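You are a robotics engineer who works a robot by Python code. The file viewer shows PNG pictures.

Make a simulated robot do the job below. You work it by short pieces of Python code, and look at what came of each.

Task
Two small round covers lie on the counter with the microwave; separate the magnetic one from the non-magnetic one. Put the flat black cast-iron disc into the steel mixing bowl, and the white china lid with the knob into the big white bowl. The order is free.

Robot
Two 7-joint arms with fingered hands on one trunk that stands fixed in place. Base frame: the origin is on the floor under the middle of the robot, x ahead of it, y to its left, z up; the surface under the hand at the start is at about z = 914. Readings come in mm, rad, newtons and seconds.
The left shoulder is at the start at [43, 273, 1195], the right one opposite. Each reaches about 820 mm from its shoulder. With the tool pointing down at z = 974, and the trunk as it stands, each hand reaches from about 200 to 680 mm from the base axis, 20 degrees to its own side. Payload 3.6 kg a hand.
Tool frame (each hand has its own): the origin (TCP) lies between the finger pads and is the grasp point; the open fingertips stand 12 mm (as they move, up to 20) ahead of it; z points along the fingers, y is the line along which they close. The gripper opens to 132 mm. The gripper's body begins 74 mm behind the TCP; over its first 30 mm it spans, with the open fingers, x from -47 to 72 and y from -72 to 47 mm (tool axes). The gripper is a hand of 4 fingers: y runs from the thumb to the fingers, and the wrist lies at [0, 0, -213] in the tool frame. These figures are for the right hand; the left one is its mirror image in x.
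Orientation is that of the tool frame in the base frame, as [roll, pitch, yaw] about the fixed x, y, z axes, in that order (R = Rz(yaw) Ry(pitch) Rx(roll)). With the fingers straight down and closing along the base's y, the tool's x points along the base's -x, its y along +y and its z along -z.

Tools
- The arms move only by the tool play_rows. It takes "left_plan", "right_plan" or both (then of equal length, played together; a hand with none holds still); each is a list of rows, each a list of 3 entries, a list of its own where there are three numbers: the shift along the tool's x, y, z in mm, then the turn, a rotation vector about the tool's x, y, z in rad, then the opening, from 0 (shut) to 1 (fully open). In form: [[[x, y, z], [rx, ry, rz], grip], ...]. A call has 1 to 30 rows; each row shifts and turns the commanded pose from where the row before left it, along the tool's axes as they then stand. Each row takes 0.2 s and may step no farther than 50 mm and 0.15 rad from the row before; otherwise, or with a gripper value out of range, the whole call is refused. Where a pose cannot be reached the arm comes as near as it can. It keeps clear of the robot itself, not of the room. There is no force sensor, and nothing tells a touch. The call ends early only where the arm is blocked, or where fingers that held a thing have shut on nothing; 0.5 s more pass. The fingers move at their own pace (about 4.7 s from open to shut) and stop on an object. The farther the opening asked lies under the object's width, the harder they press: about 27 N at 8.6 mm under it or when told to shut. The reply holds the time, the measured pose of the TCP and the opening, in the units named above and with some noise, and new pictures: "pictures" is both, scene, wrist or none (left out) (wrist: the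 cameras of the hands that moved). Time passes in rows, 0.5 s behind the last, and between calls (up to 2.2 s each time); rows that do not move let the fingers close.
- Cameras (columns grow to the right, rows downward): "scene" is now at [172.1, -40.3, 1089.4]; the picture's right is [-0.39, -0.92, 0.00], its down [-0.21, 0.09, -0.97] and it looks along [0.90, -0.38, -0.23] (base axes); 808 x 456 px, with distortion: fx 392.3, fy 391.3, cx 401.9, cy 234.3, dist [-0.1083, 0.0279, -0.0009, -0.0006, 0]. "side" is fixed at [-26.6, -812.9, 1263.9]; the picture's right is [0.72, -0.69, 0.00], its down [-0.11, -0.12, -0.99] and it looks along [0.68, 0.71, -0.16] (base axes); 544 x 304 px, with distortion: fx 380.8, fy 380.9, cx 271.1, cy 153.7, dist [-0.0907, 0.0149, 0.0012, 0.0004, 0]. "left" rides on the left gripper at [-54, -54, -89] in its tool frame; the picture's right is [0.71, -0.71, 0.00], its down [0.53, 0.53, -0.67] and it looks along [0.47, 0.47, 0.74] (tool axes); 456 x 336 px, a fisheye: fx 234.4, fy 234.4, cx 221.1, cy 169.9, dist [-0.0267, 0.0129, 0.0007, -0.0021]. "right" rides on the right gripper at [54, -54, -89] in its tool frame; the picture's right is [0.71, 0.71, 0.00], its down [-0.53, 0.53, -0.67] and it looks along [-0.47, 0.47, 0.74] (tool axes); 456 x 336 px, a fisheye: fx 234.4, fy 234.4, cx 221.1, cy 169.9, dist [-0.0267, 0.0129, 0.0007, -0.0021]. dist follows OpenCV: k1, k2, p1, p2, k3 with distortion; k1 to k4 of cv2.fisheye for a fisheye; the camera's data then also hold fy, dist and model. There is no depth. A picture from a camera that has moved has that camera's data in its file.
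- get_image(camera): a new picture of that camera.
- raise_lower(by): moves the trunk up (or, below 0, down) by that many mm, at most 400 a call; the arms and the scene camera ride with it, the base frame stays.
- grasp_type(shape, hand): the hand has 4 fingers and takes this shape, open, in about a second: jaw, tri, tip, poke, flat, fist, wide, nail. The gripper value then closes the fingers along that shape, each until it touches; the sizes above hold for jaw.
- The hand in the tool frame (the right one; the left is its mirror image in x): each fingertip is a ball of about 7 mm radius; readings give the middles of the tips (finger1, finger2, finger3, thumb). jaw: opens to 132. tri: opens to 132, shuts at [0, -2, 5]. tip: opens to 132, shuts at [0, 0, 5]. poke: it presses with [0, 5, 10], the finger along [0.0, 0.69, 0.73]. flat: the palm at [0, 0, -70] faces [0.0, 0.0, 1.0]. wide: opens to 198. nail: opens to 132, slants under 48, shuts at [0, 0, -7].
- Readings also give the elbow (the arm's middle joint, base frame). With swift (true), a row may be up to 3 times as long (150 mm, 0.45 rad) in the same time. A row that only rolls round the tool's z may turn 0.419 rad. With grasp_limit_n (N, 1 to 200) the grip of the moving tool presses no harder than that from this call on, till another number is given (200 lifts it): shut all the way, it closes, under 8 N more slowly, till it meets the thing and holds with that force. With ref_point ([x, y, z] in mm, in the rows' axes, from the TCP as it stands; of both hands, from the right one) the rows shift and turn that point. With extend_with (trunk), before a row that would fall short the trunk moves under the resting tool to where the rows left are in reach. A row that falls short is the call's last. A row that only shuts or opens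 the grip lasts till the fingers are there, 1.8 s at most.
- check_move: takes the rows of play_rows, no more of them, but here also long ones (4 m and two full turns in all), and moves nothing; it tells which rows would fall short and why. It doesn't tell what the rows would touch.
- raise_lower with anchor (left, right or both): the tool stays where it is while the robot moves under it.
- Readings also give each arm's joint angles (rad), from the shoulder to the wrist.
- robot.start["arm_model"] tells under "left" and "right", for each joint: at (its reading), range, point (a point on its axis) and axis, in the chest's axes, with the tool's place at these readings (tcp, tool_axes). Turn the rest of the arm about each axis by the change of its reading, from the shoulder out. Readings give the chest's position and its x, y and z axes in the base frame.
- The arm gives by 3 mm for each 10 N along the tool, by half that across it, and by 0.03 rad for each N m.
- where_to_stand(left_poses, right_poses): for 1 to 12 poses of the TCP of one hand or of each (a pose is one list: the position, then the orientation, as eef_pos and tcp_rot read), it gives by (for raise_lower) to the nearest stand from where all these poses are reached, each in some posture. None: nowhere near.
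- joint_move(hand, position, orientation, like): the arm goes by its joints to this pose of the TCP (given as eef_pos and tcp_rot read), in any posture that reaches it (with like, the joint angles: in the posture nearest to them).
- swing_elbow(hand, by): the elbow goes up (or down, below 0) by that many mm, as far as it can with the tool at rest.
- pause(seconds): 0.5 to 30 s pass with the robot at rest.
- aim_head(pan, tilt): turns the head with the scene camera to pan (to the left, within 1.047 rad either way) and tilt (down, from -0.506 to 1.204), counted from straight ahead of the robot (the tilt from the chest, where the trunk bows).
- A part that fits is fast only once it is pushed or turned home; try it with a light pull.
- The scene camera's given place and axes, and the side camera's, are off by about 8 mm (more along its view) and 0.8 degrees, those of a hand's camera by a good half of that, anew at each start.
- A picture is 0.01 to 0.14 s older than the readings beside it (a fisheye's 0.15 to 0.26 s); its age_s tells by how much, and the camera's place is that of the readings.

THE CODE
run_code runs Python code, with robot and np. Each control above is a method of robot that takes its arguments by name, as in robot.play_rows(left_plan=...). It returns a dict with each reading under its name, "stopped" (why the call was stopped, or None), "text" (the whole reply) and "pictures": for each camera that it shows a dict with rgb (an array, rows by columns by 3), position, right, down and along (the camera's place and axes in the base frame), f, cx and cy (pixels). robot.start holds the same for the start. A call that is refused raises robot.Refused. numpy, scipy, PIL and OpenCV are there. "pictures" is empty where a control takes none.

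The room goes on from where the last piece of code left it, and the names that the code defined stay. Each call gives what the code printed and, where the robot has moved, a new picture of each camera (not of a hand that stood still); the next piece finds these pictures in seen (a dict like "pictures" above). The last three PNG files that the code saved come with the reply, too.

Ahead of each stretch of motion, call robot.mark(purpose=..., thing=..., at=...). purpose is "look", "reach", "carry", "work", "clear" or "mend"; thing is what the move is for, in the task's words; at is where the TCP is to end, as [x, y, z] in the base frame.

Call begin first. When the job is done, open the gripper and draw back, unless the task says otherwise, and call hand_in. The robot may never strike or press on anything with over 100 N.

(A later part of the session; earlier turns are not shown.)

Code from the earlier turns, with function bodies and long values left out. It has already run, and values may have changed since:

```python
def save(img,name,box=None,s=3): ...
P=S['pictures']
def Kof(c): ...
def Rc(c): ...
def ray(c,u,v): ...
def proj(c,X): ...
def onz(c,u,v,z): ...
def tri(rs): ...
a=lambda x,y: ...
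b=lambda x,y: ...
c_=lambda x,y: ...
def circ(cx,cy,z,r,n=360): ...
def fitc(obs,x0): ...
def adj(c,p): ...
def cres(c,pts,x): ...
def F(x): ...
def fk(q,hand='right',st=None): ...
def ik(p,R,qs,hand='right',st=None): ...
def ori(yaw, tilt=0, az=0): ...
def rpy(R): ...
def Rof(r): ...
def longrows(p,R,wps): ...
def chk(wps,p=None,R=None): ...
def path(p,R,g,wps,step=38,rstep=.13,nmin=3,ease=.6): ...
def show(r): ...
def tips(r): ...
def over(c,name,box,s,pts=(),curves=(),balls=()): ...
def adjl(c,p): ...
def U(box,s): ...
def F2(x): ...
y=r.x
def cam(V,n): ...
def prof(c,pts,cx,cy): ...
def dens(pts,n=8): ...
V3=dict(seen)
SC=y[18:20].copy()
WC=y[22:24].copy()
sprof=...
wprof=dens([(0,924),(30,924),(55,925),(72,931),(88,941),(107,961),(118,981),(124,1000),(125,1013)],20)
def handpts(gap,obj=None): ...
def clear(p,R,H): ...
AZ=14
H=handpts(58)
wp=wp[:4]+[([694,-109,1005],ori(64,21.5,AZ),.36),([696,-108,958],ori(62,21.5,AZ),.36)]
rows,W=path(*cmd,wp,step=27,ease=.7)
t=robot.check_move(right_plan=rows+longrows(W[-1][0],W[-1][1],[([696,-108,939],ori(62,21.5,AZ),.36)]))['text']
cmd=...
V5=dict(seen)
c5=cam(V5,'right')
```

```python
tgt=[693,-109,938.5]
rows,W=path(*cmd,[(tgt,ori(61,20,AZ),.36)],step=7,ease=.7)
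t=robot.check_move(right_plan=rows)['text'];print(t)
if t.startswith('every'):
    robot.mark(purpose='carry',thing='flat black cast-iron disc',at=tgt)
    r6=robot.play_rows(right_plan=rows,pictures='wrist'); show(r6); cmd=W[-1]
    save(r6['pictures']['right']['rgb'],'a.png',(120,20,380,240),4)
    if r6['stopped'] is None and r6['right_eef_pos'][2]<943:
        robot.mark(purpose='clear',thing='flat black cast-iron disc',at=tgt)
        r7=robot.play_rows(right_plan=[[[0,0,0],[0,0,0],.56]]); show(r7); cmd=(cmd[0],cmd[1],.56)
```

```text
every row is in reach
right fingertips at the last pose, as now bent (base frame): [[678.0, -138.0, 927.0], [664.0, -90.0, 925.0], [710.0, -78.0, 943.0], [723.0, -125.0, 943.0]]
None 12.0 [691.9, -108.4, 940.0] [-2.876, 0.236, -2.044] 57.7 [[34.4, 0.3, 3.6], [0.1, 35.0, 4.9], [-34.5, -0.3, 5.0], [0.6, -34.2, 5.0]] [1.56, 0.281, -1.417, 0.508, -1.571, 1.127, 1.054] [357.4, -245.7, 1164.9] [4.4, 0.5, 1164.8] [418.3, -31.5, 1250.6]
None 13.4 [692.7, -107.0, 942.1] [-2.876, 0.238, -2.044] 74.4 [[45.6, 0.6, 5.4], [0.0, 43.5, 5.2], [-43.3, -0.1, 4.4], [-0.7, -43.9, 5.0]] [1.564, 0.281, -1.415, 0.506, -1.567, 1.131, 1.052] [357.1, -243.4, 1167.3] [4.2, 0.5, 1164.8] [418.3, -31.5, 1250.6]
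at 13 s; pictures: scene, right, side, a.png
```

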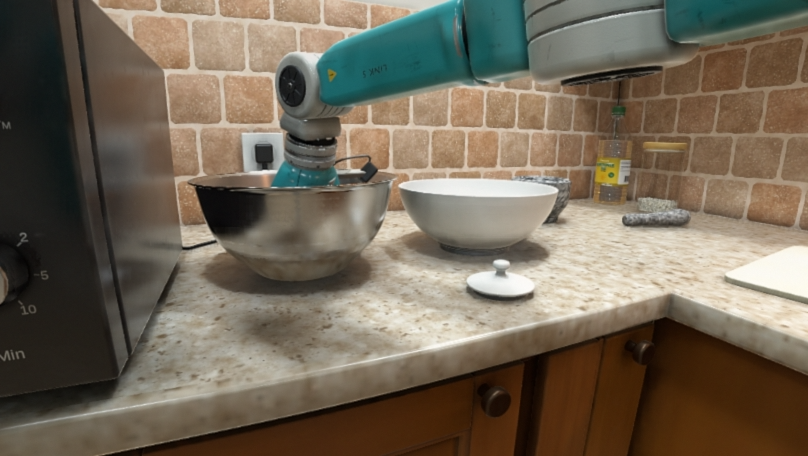

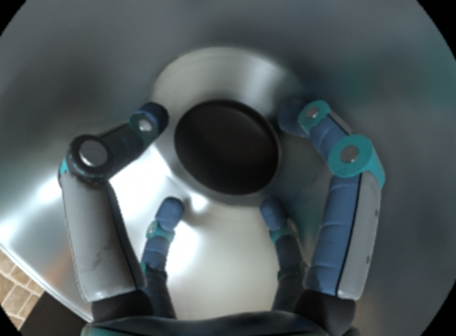

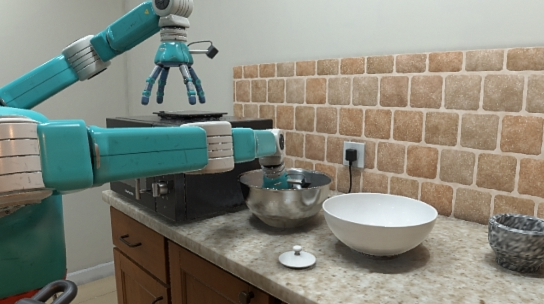

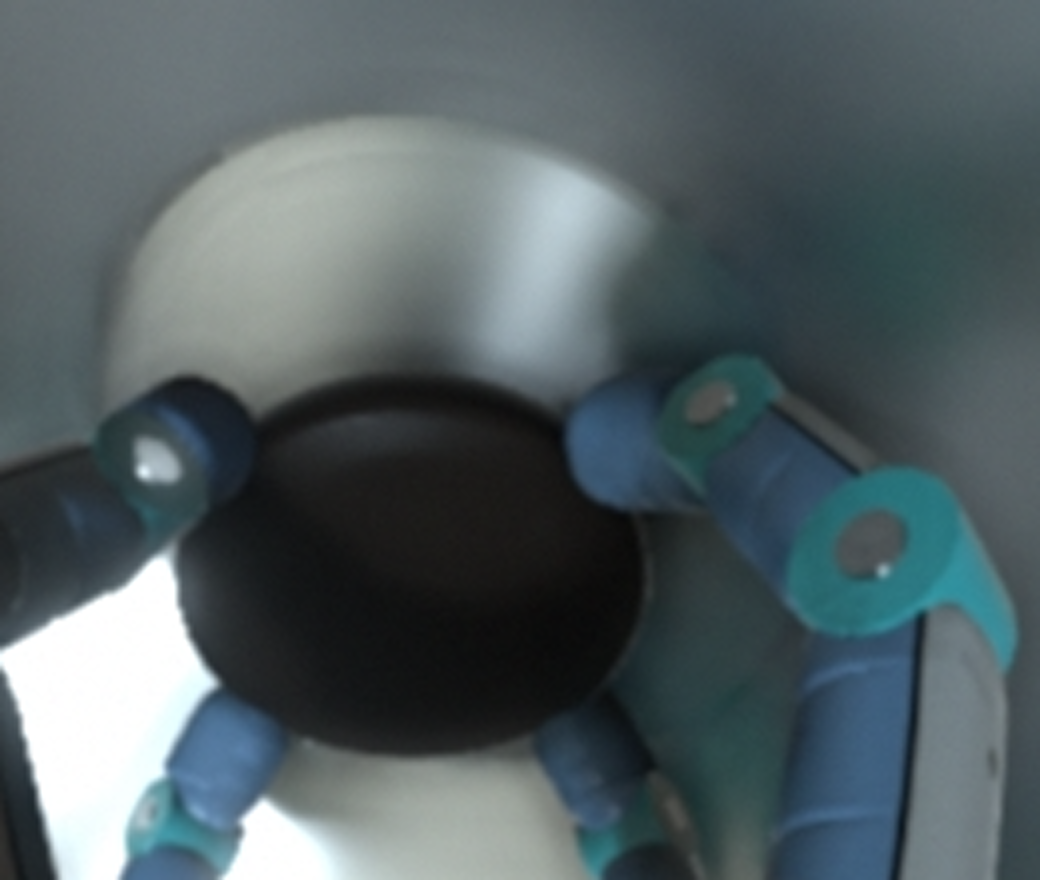

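```python
V7=dict(seen)
KN=np.array([y[30],y[31],y[34]]); AW=-10; RL=ori(35,20,AW)
G=KN-5*RL[:,2]; print(KN,G)
pre=G-26*RL[:,2]+[3,0,0]
wp=[([690,-110,1005],ori(60,21,AZ),.55),([670,-128,1072],ori(57,21,AZ),.5),([605,-205,1090],ori(48,20,4),.42),([537,-288,1050],ori(38,20,-7),.33),(pre,RL,.30)]
rows,W=path(*cmd,wp,step=34,ease=.7)
for w in W: print(w[0],round(w[2],2),clear(w[0],w[1],handpts(75)))
print(len(rows),robot.check_move(right_plan=rows)['text'])
cur=[circ(*y[30:34]),circ(*KN,9.5),circ(KN[0],KN[1],934,5.5)]
over(cam(V7,'scene'),'a.png',(455,245,545,310),14,[KN],cur)
over(cam(V3,'right'),'b.png',(240,0,440,100),6,[KN],cur)
```

```text
[ 529.53 -311.19  945.95] [ 527.85 -310.89  950.65]
[ 692.89 -109.03  950.39] 0.56 [np.float64(11.4), 15, np.float64(59.8), 180]
[ 692.32 -109.21  968.44] 0.56 [np.float64(24.7), 180, np.float64(68.0), 180]
[ 691.01 -109.64  991.4 ] 0.55 [np.float64(33.9), 24, np.float64(82.1), 180]
[ 688.23 -111.17 1019.24] 0.54 [np.float64(38.4), 24, np.float64(102.3), 180]
[ 679.93 -118.54 1053.36] 0.52 [np.float64(41.3), 7, np.float64(105.8), 4]
[ 667.34 -130.68 1073.96] 0.5 [np.float64(36.2), 4, np.float64(107.3), 4]
[ 646.78 -154.19 1083.13] 0.47 [np.float64(26.4), 0, np.float64(102.0), 2]
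[ 620.81 -185.76 1088.85] 0.44 [np.float64(29.8), 15, np.float64(94.5), 0]
[ 596.73 -214.93 1089.27] 0.41 [np.float64(35.4), 15, np.float64(85.5), 45]
[ 572.08 -244.48 1080.75] 0.38 [np.float64(43.5), 30, np.float64(73.7), 45]
[ 550.65 -270.53 1066.38] 0.35 [np.float64(50.4), 30, np.float64(61.0), 45]
[ 537.25 -287.66 1050.46] 0.33 [np.float64(60.4), 34, np.float64(50.2), 45]
[ 529.94 -297.64 1031.13] 0.32 [np.float64(65.8), 34, np.float64(40.2), 45]
[ 525.07 -304.38 1008.56] 0.31 [np.float64(73.2), 36, np.float64(34.5), 48]
[ 522.74 -307.97  988.68] 0.3 [np.float64(77.9), 39, np.float64(33.5), 49]
[ 522.09 -309.35  975.08] 0.3 [np.float64(80.8), 39, np.float64(35.1), 49]
16 every row is in reach
right fingertips at the last pose, as now bent (base frame): [[488.0, -336.0, 960.0], [500.0, -273.0, 960.0], [557.0, -284.0, 981.0], [547.0, -345.0, 981.0]]
at 13 s; pictures: scene, side, a.png, b.png
```

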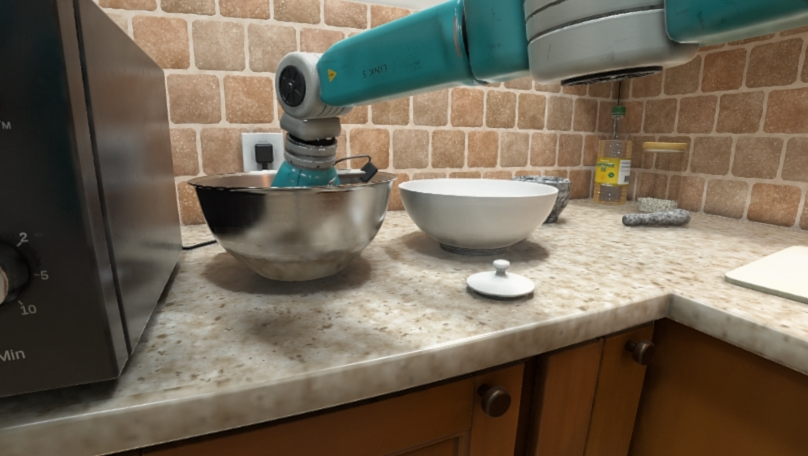

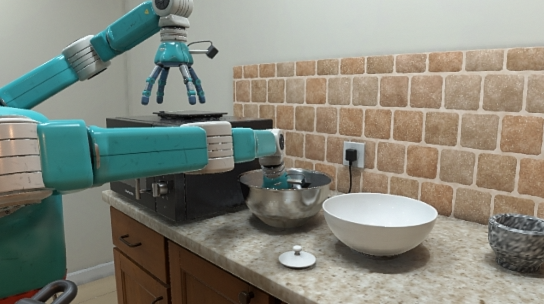

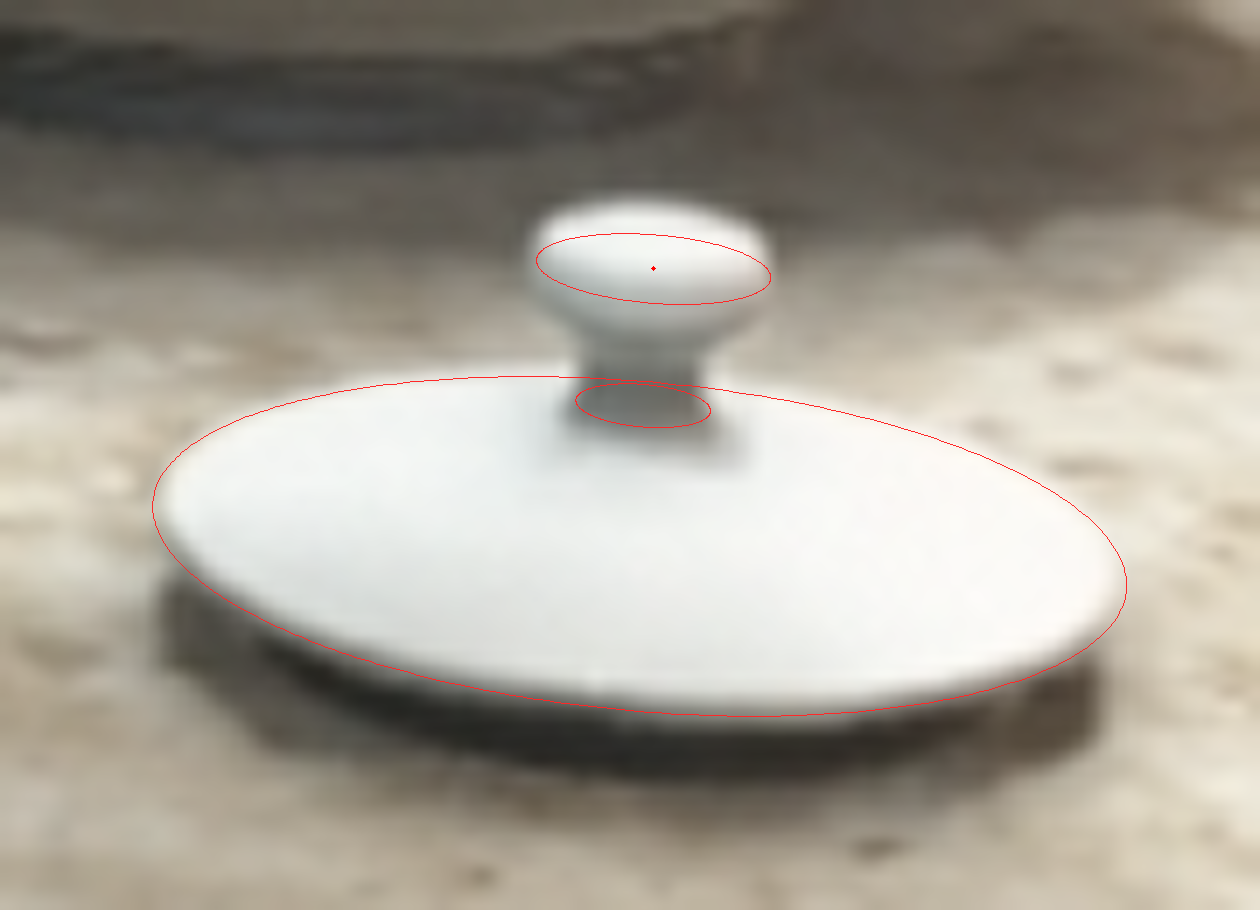

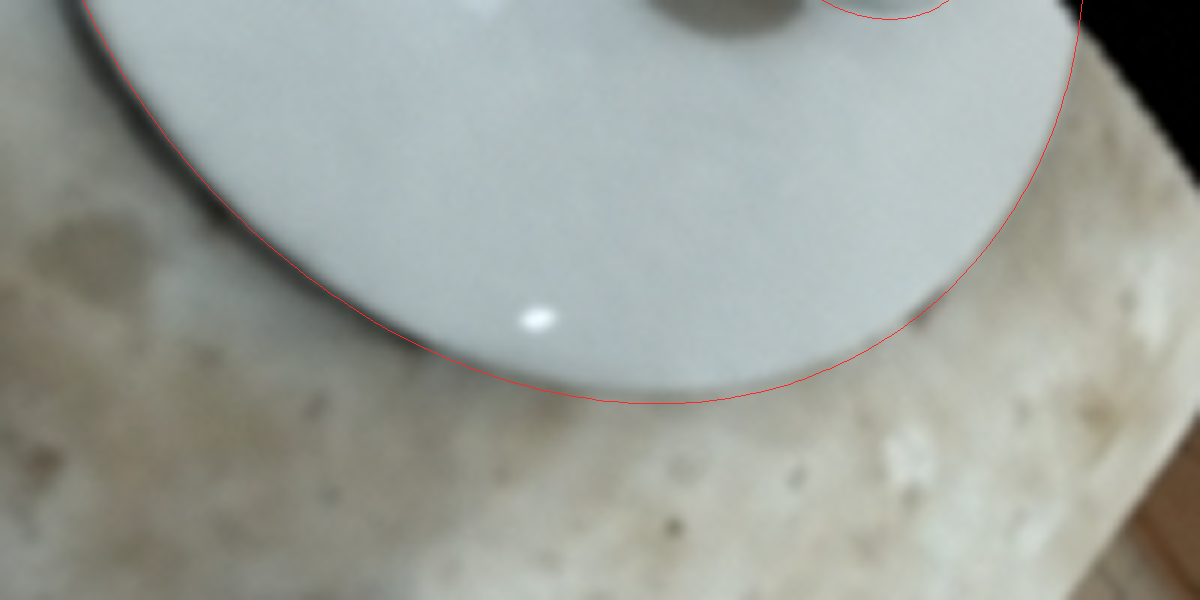

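```python
robot.mark(purpose='reach',thing='white china lid with the knob',at=[float(v) for v in pre])
r8=robot.play_rows(right_plan=rows,pictures='both'); show(r8); cmd=W[-1]
V8=r8['pictures']; T8=tips(r8)
over(cam(V8,'scene'),'a.png',(430,200,580,310),8,[KN],cur,[(t,7) for t in T8])
over(cam(V8,'right'),'b.png',(120,20,340,220),5,[KN],cur,[(t,7) for t in T8])
```

```text
None 17.1 [521.3, -307.7, 975.3] [-2.891, 0.244, -2.503] 39.0 [[27.0, 0.5, 6.4], [0.1, 25.9, 6.1], [-27.5, 0.0, 6.6], [0.1, -26.3, 5.2]] [1.517, 1.23, -1.508, 1.869, -1.77, 1.199, 1.988] [255.7, -501.5, 1236.3] [4.5, 0.5, 1164.3] [418.5, -31.5, 1250.6]
at 17 s; pictures: scene, right, side, a.png, b.png
```

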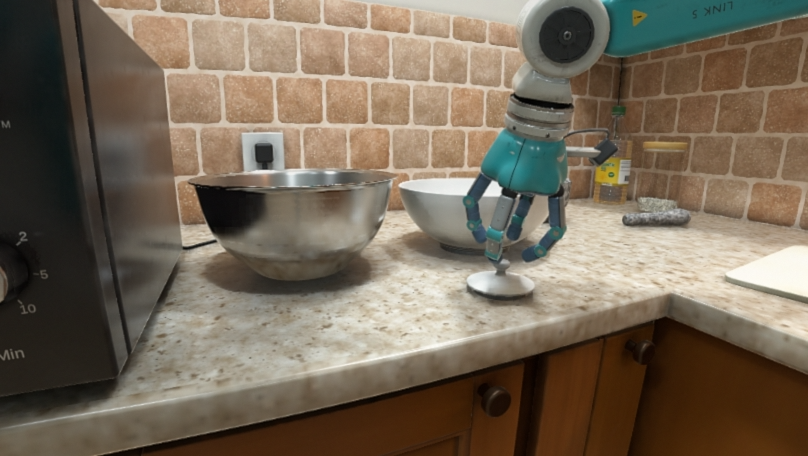

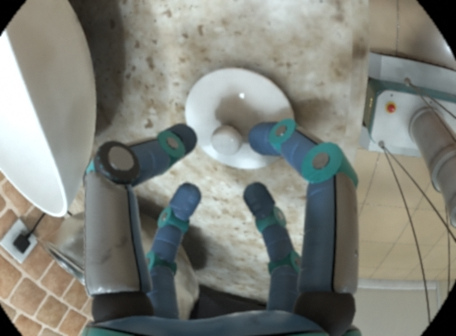

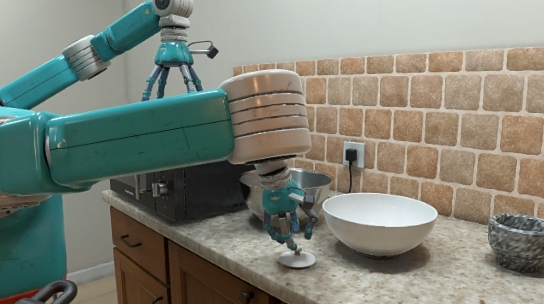

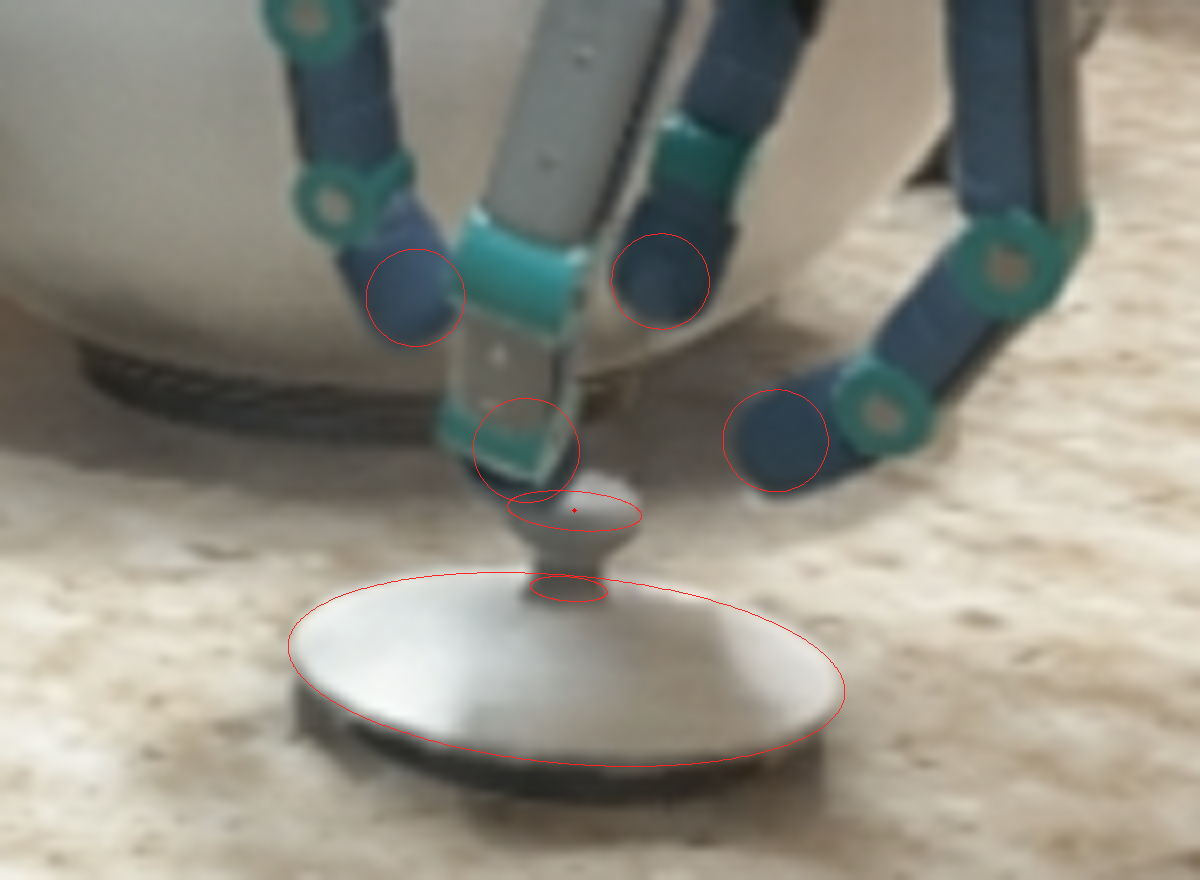

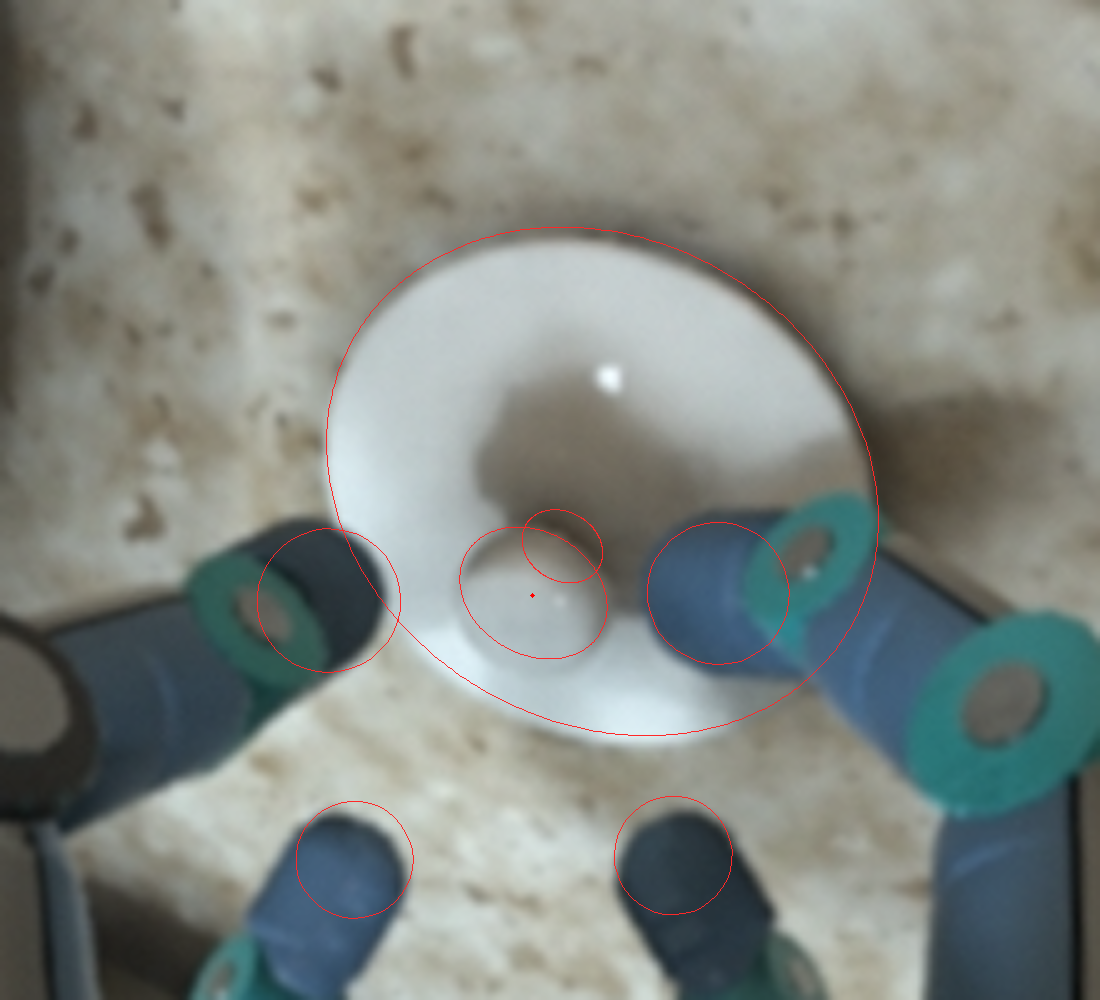

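```python
tgt=G+[.7,-.5,-.7]
rows,W=path(*cmd,[(tgt,RL,.24)],step=10,ease=.7)
robot.mark(purpose='reach',thing='white china lid with the knob',at=[float(v) for v in tgt])
r9=robot.play_rows(right_plan=rows); show(r9); cmd=W[-1]
print(tips(r9).mean(0)-KN)
if r9['stopped'] is None and np.linalg.norm(tips(r9).mean(0)-KN)<3:
    r10=robot.play_rows(right_plan=[[[0,0,0],[0,0,0],.03]],grasp_limit_n=12,pictures='both'); show(r10); cmd=(cmd[0],cmd[1],.03)
    V10=r10['pictures']
    over(cam(V10,'scene'),'a.png',(430,200,580,310),8,[KN],cur[:1])
    over(cam(V10,'right'),'b.png',(120,40,340,240),5,[KN],cur[:1])
```

```text
None 18.1 [528.9, -310.2, 952.1] [-2.891, 0.244, -2.503] 29.9 [[16.6, -0.2, 2.6], [0.6, 15.7, 3.2], [-15.7, 0.0, 2.8], [0.2, -19.2, 3.6]] [1.492, 1.201, -1.548, 1.833, -1.801, 1.147, 1.99] [263.4, -497.9, 1230.7] [4.4, 0.4, 1164.0] [418.5, -31.3, 1250.3]
[ 0.55 -0.19  3.4 ]
at 18 s; pictures: scene, right, side
```

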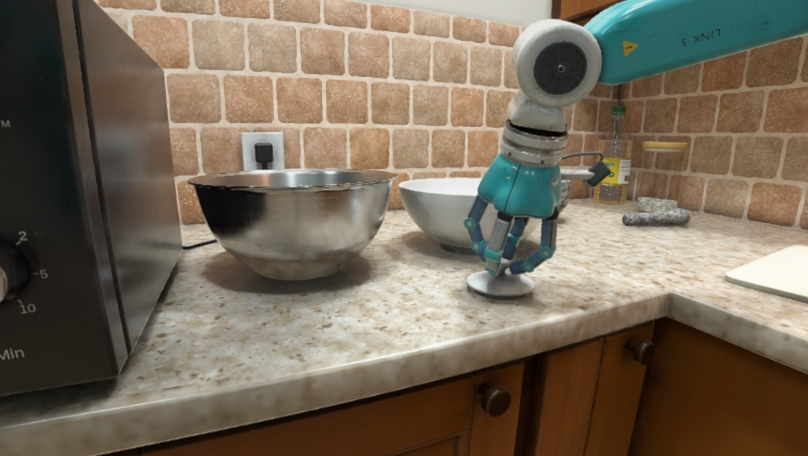

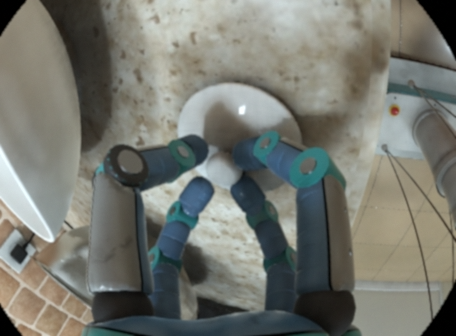

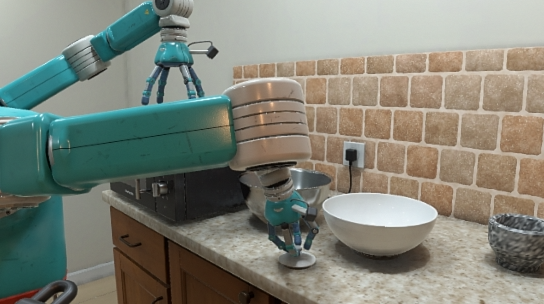

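```python
V9=dict(seen);T9=tips(r9);print(T9)
over(cam(V9,'scene'),'a.png',(445,220,565,310),11,[KN],cur[:1])
over(cam(V9,'right'),'b.png',(140,70,320,230),7,[KN],cur[:2])
over(cam(V9,'side'),'c.png',(260,210,335,280),14,[KN],cur[:1])
print(robot.get_image(camera='right')['text'])
```

```text
[[ 516.94 -320.12  945.69]
 [ 521.2  -297.96  945.17]
 [ 542.07 -301.29  953.26]
 [ 540.12 -326.15  953.29]]
taken
at 18 s; pictures: a.png, b.png, c.png
```

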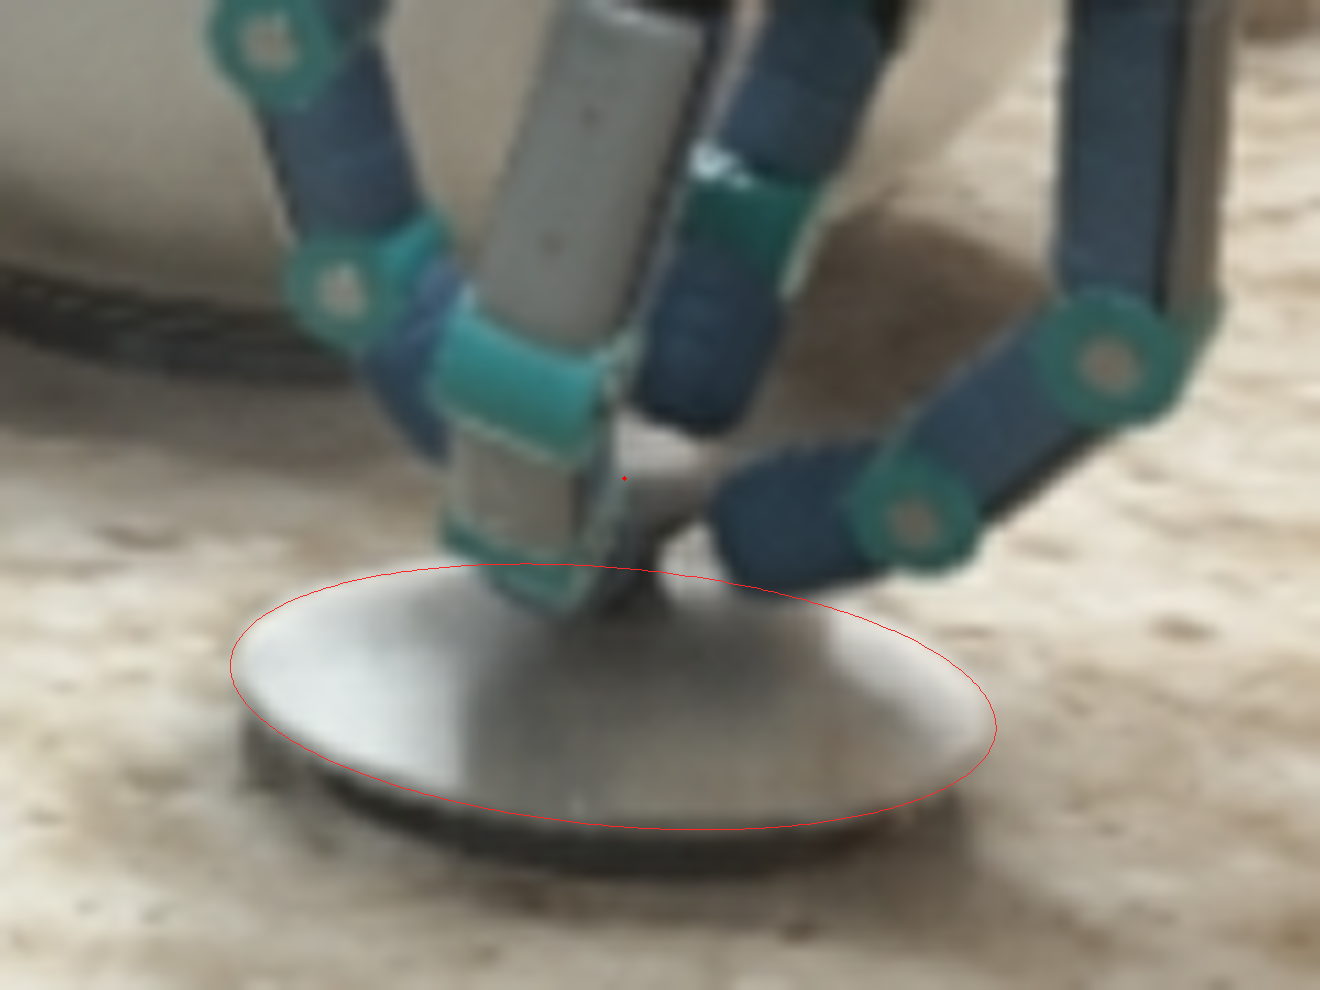

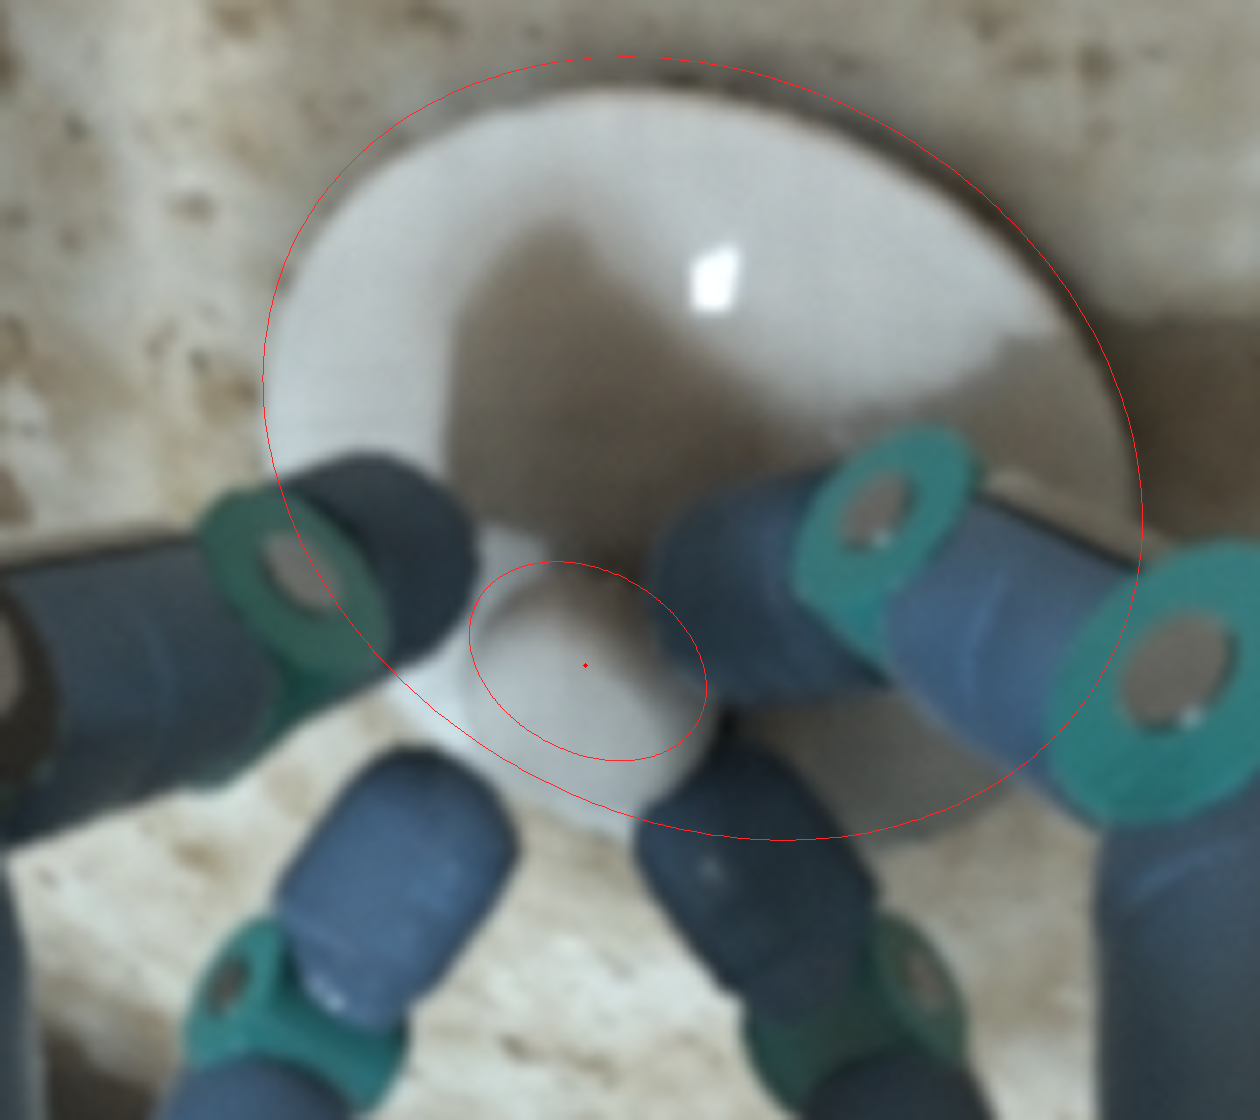

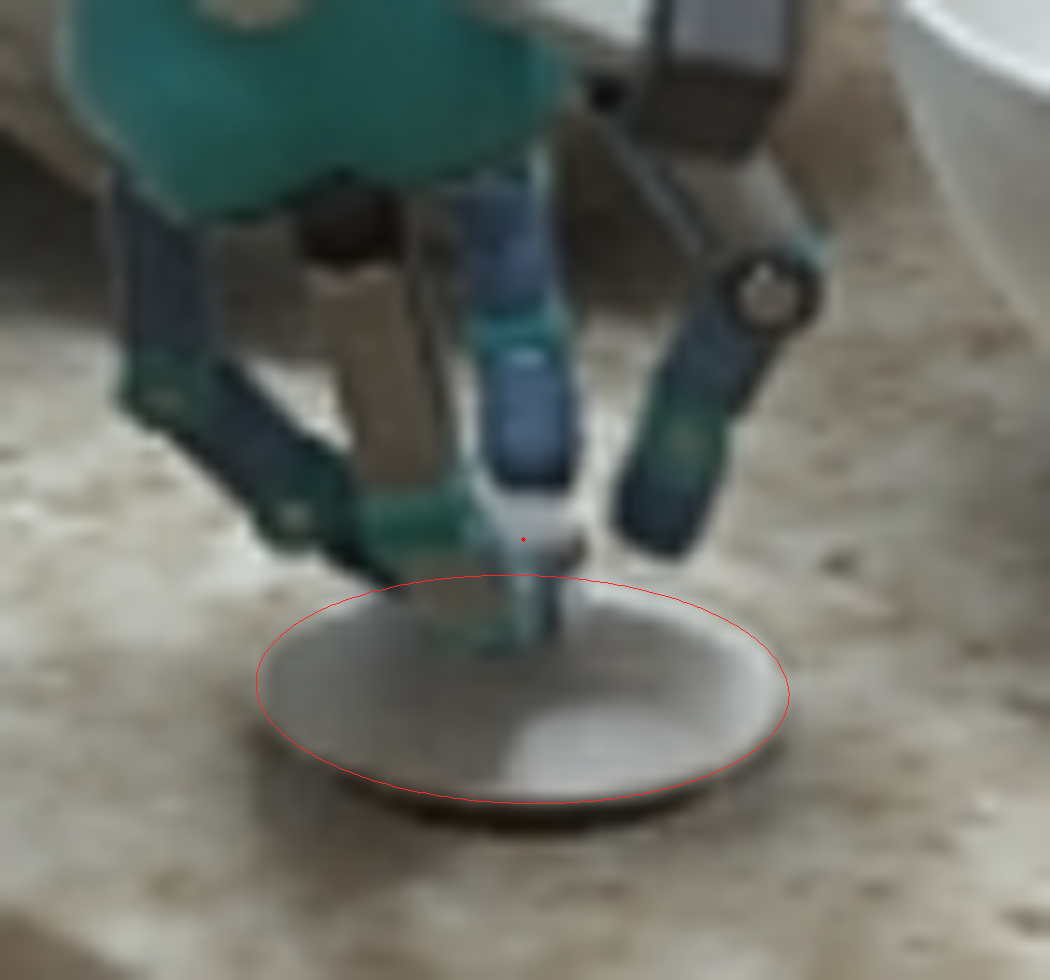

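```python
r10=robot.play_rows(right_plan=[[[0,0,0],[0,0,0],.0]],grasp_limit_n=12,pictures='both'); show(r10); cmd=(cmd[0],cmd[1],.0)
V10=r10['pictures'];print(tips(r10))
over(cam(V10,'scene'),'a.png',(445,220,565,310),11,[KN],cur[:1])
over(cam(V10,'right'),'b.png',(140,70,320,230),7,[KN],cur[:2])
```

```text
None 19.4 [528.9, -310.1, 952.1] [-2.891, 0.244, -2.503] 17.7 [[16.6, 0.1, 4.0], [-0.3, 14.5, 5.3], [-11.8, 0.0, 4.0], [0.3, -14.3, 5.2]] [1.492, 1.203, -1.546, 1.833, -1.801, 1.148, 1.99] [263.4, -497.9, 1230.7] [4.5, 0.5, 1164.0] [418.7, -31.2, 1250.2]
[[ 517.26 -319.86  944.31]
 [ 523.24 -298.45  943.7 ]
 [ 539.44 -303.51  951.19]
 [ 537.98 -322.22  950.58]]
at 19 s; pictures: scene, right, side, a.png, b.png
```

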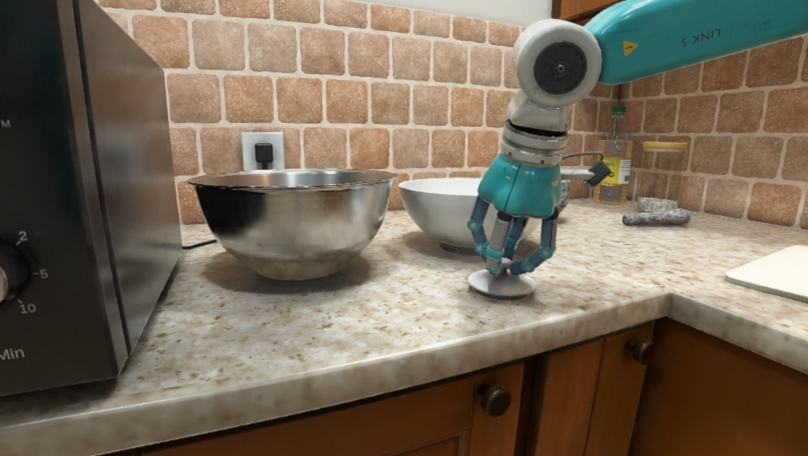

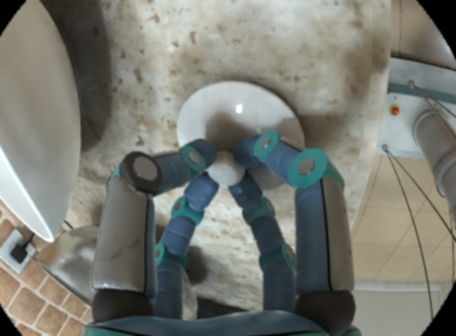

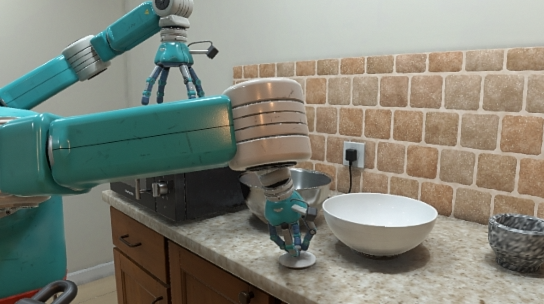

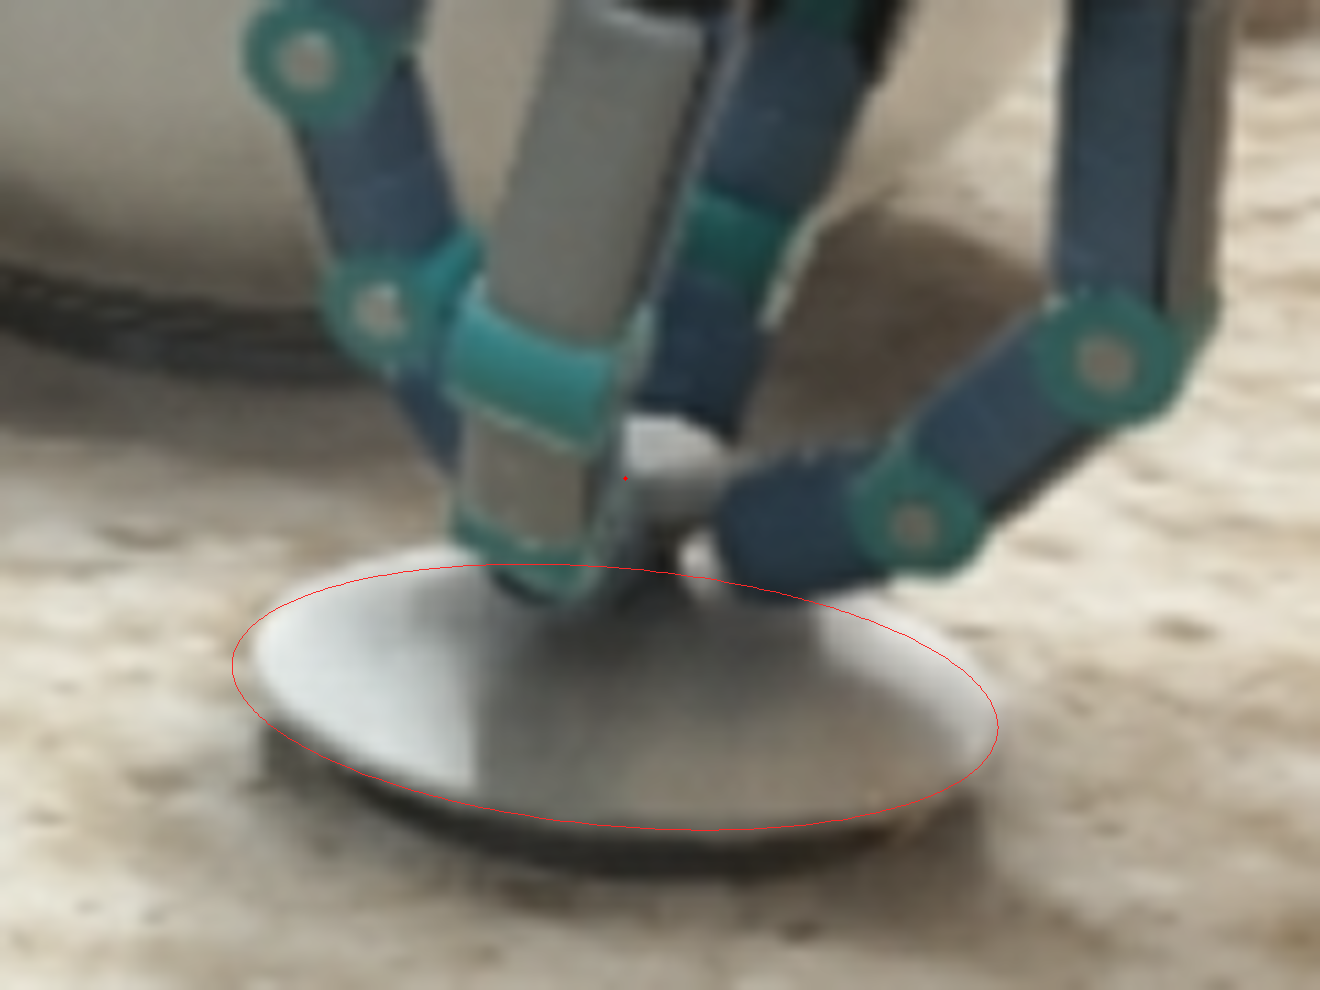

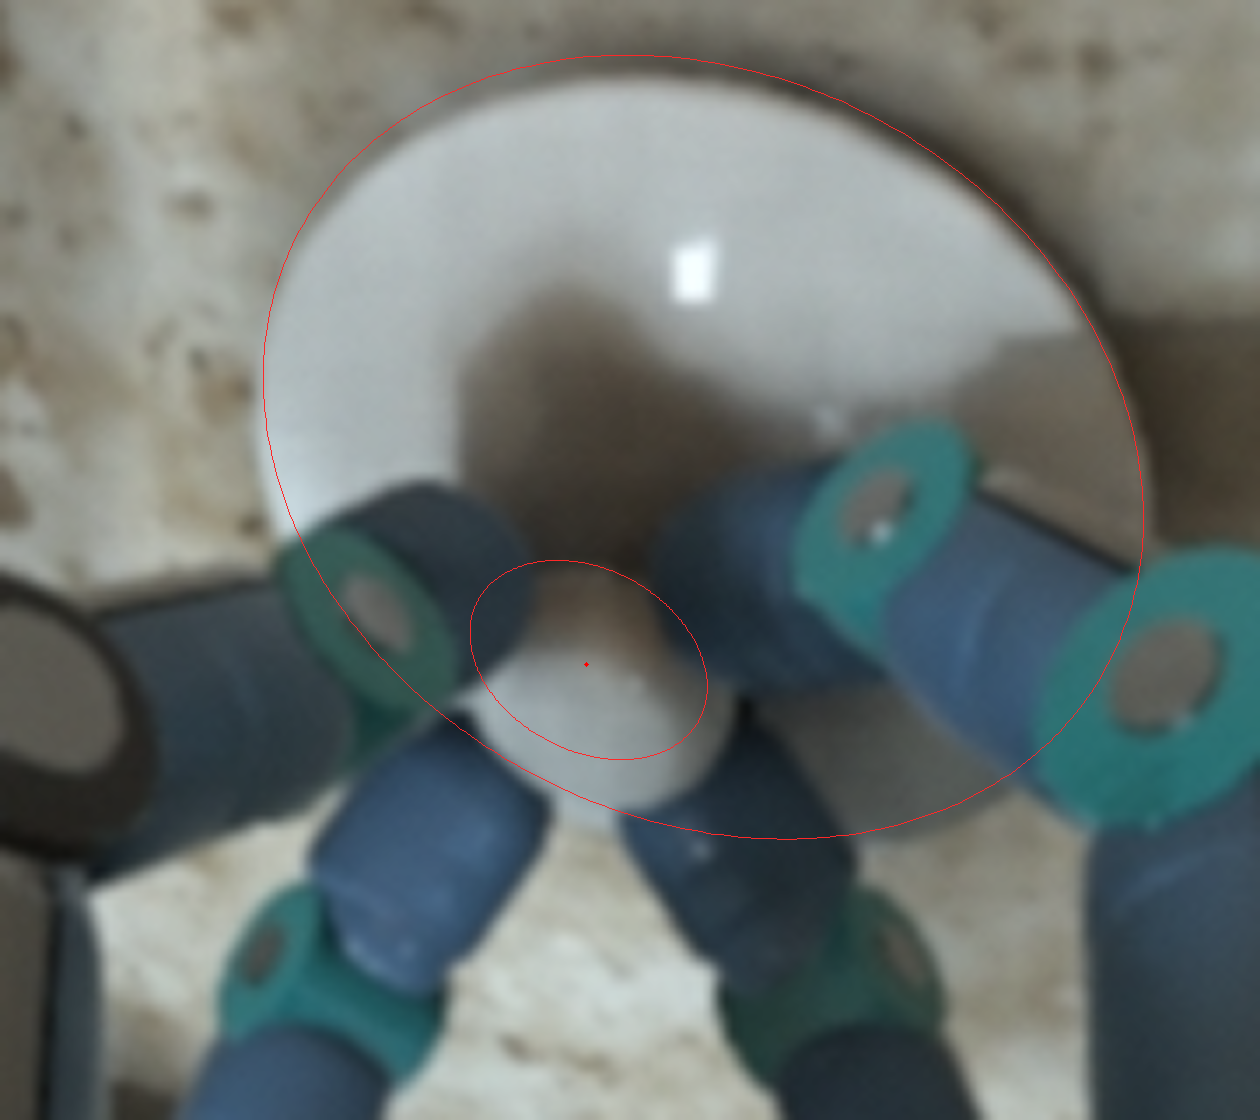

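```python
tgt=cmd[0]+[1,-.5,22]
rows,W=path(*cmd,[(tgt,RL,0)],step=8,ease=.4)
robot.mark(purpose='carry',thing='white china lid with the knob',at=[float(v) for v in tgt])
r11=robot.play_rows(right_plan=rows,pictures='both'); show(r11); cmd=W[-1]
V11=r11['pictures']; dd=np.array(r11['right_eef_pos'])-r10['right_eef_pos']
over(cam(V11,'scene'),'a.png',(445,210,565,300),11,[KN+dd],[cur[0]+dd])
over(cam(V11,'right'),'b.png',(140,70,320,230),7,[KN+dd],[cur[0]+dd])
```

```text
None 20.5 [529.3, -310.5, 973.5] [-2.891, 0.244, -2.503] 17.2 [[16.6, 0.1, 4.0], [-0.3, 14.5, 5.3], [-11.8, 0.0, 4.0], [0.3, -14.3, 5.2]] [1.522, 1.222, -1.525, 1.836, -1.761, 1.182, 1.963] [259.0, -500.0, 1237.9] [4.6, 0.4, 1164.0] [418.7, -31.3, 1250.2]
at 20 s; pictures: scene, right, side, a.png, b.png
```

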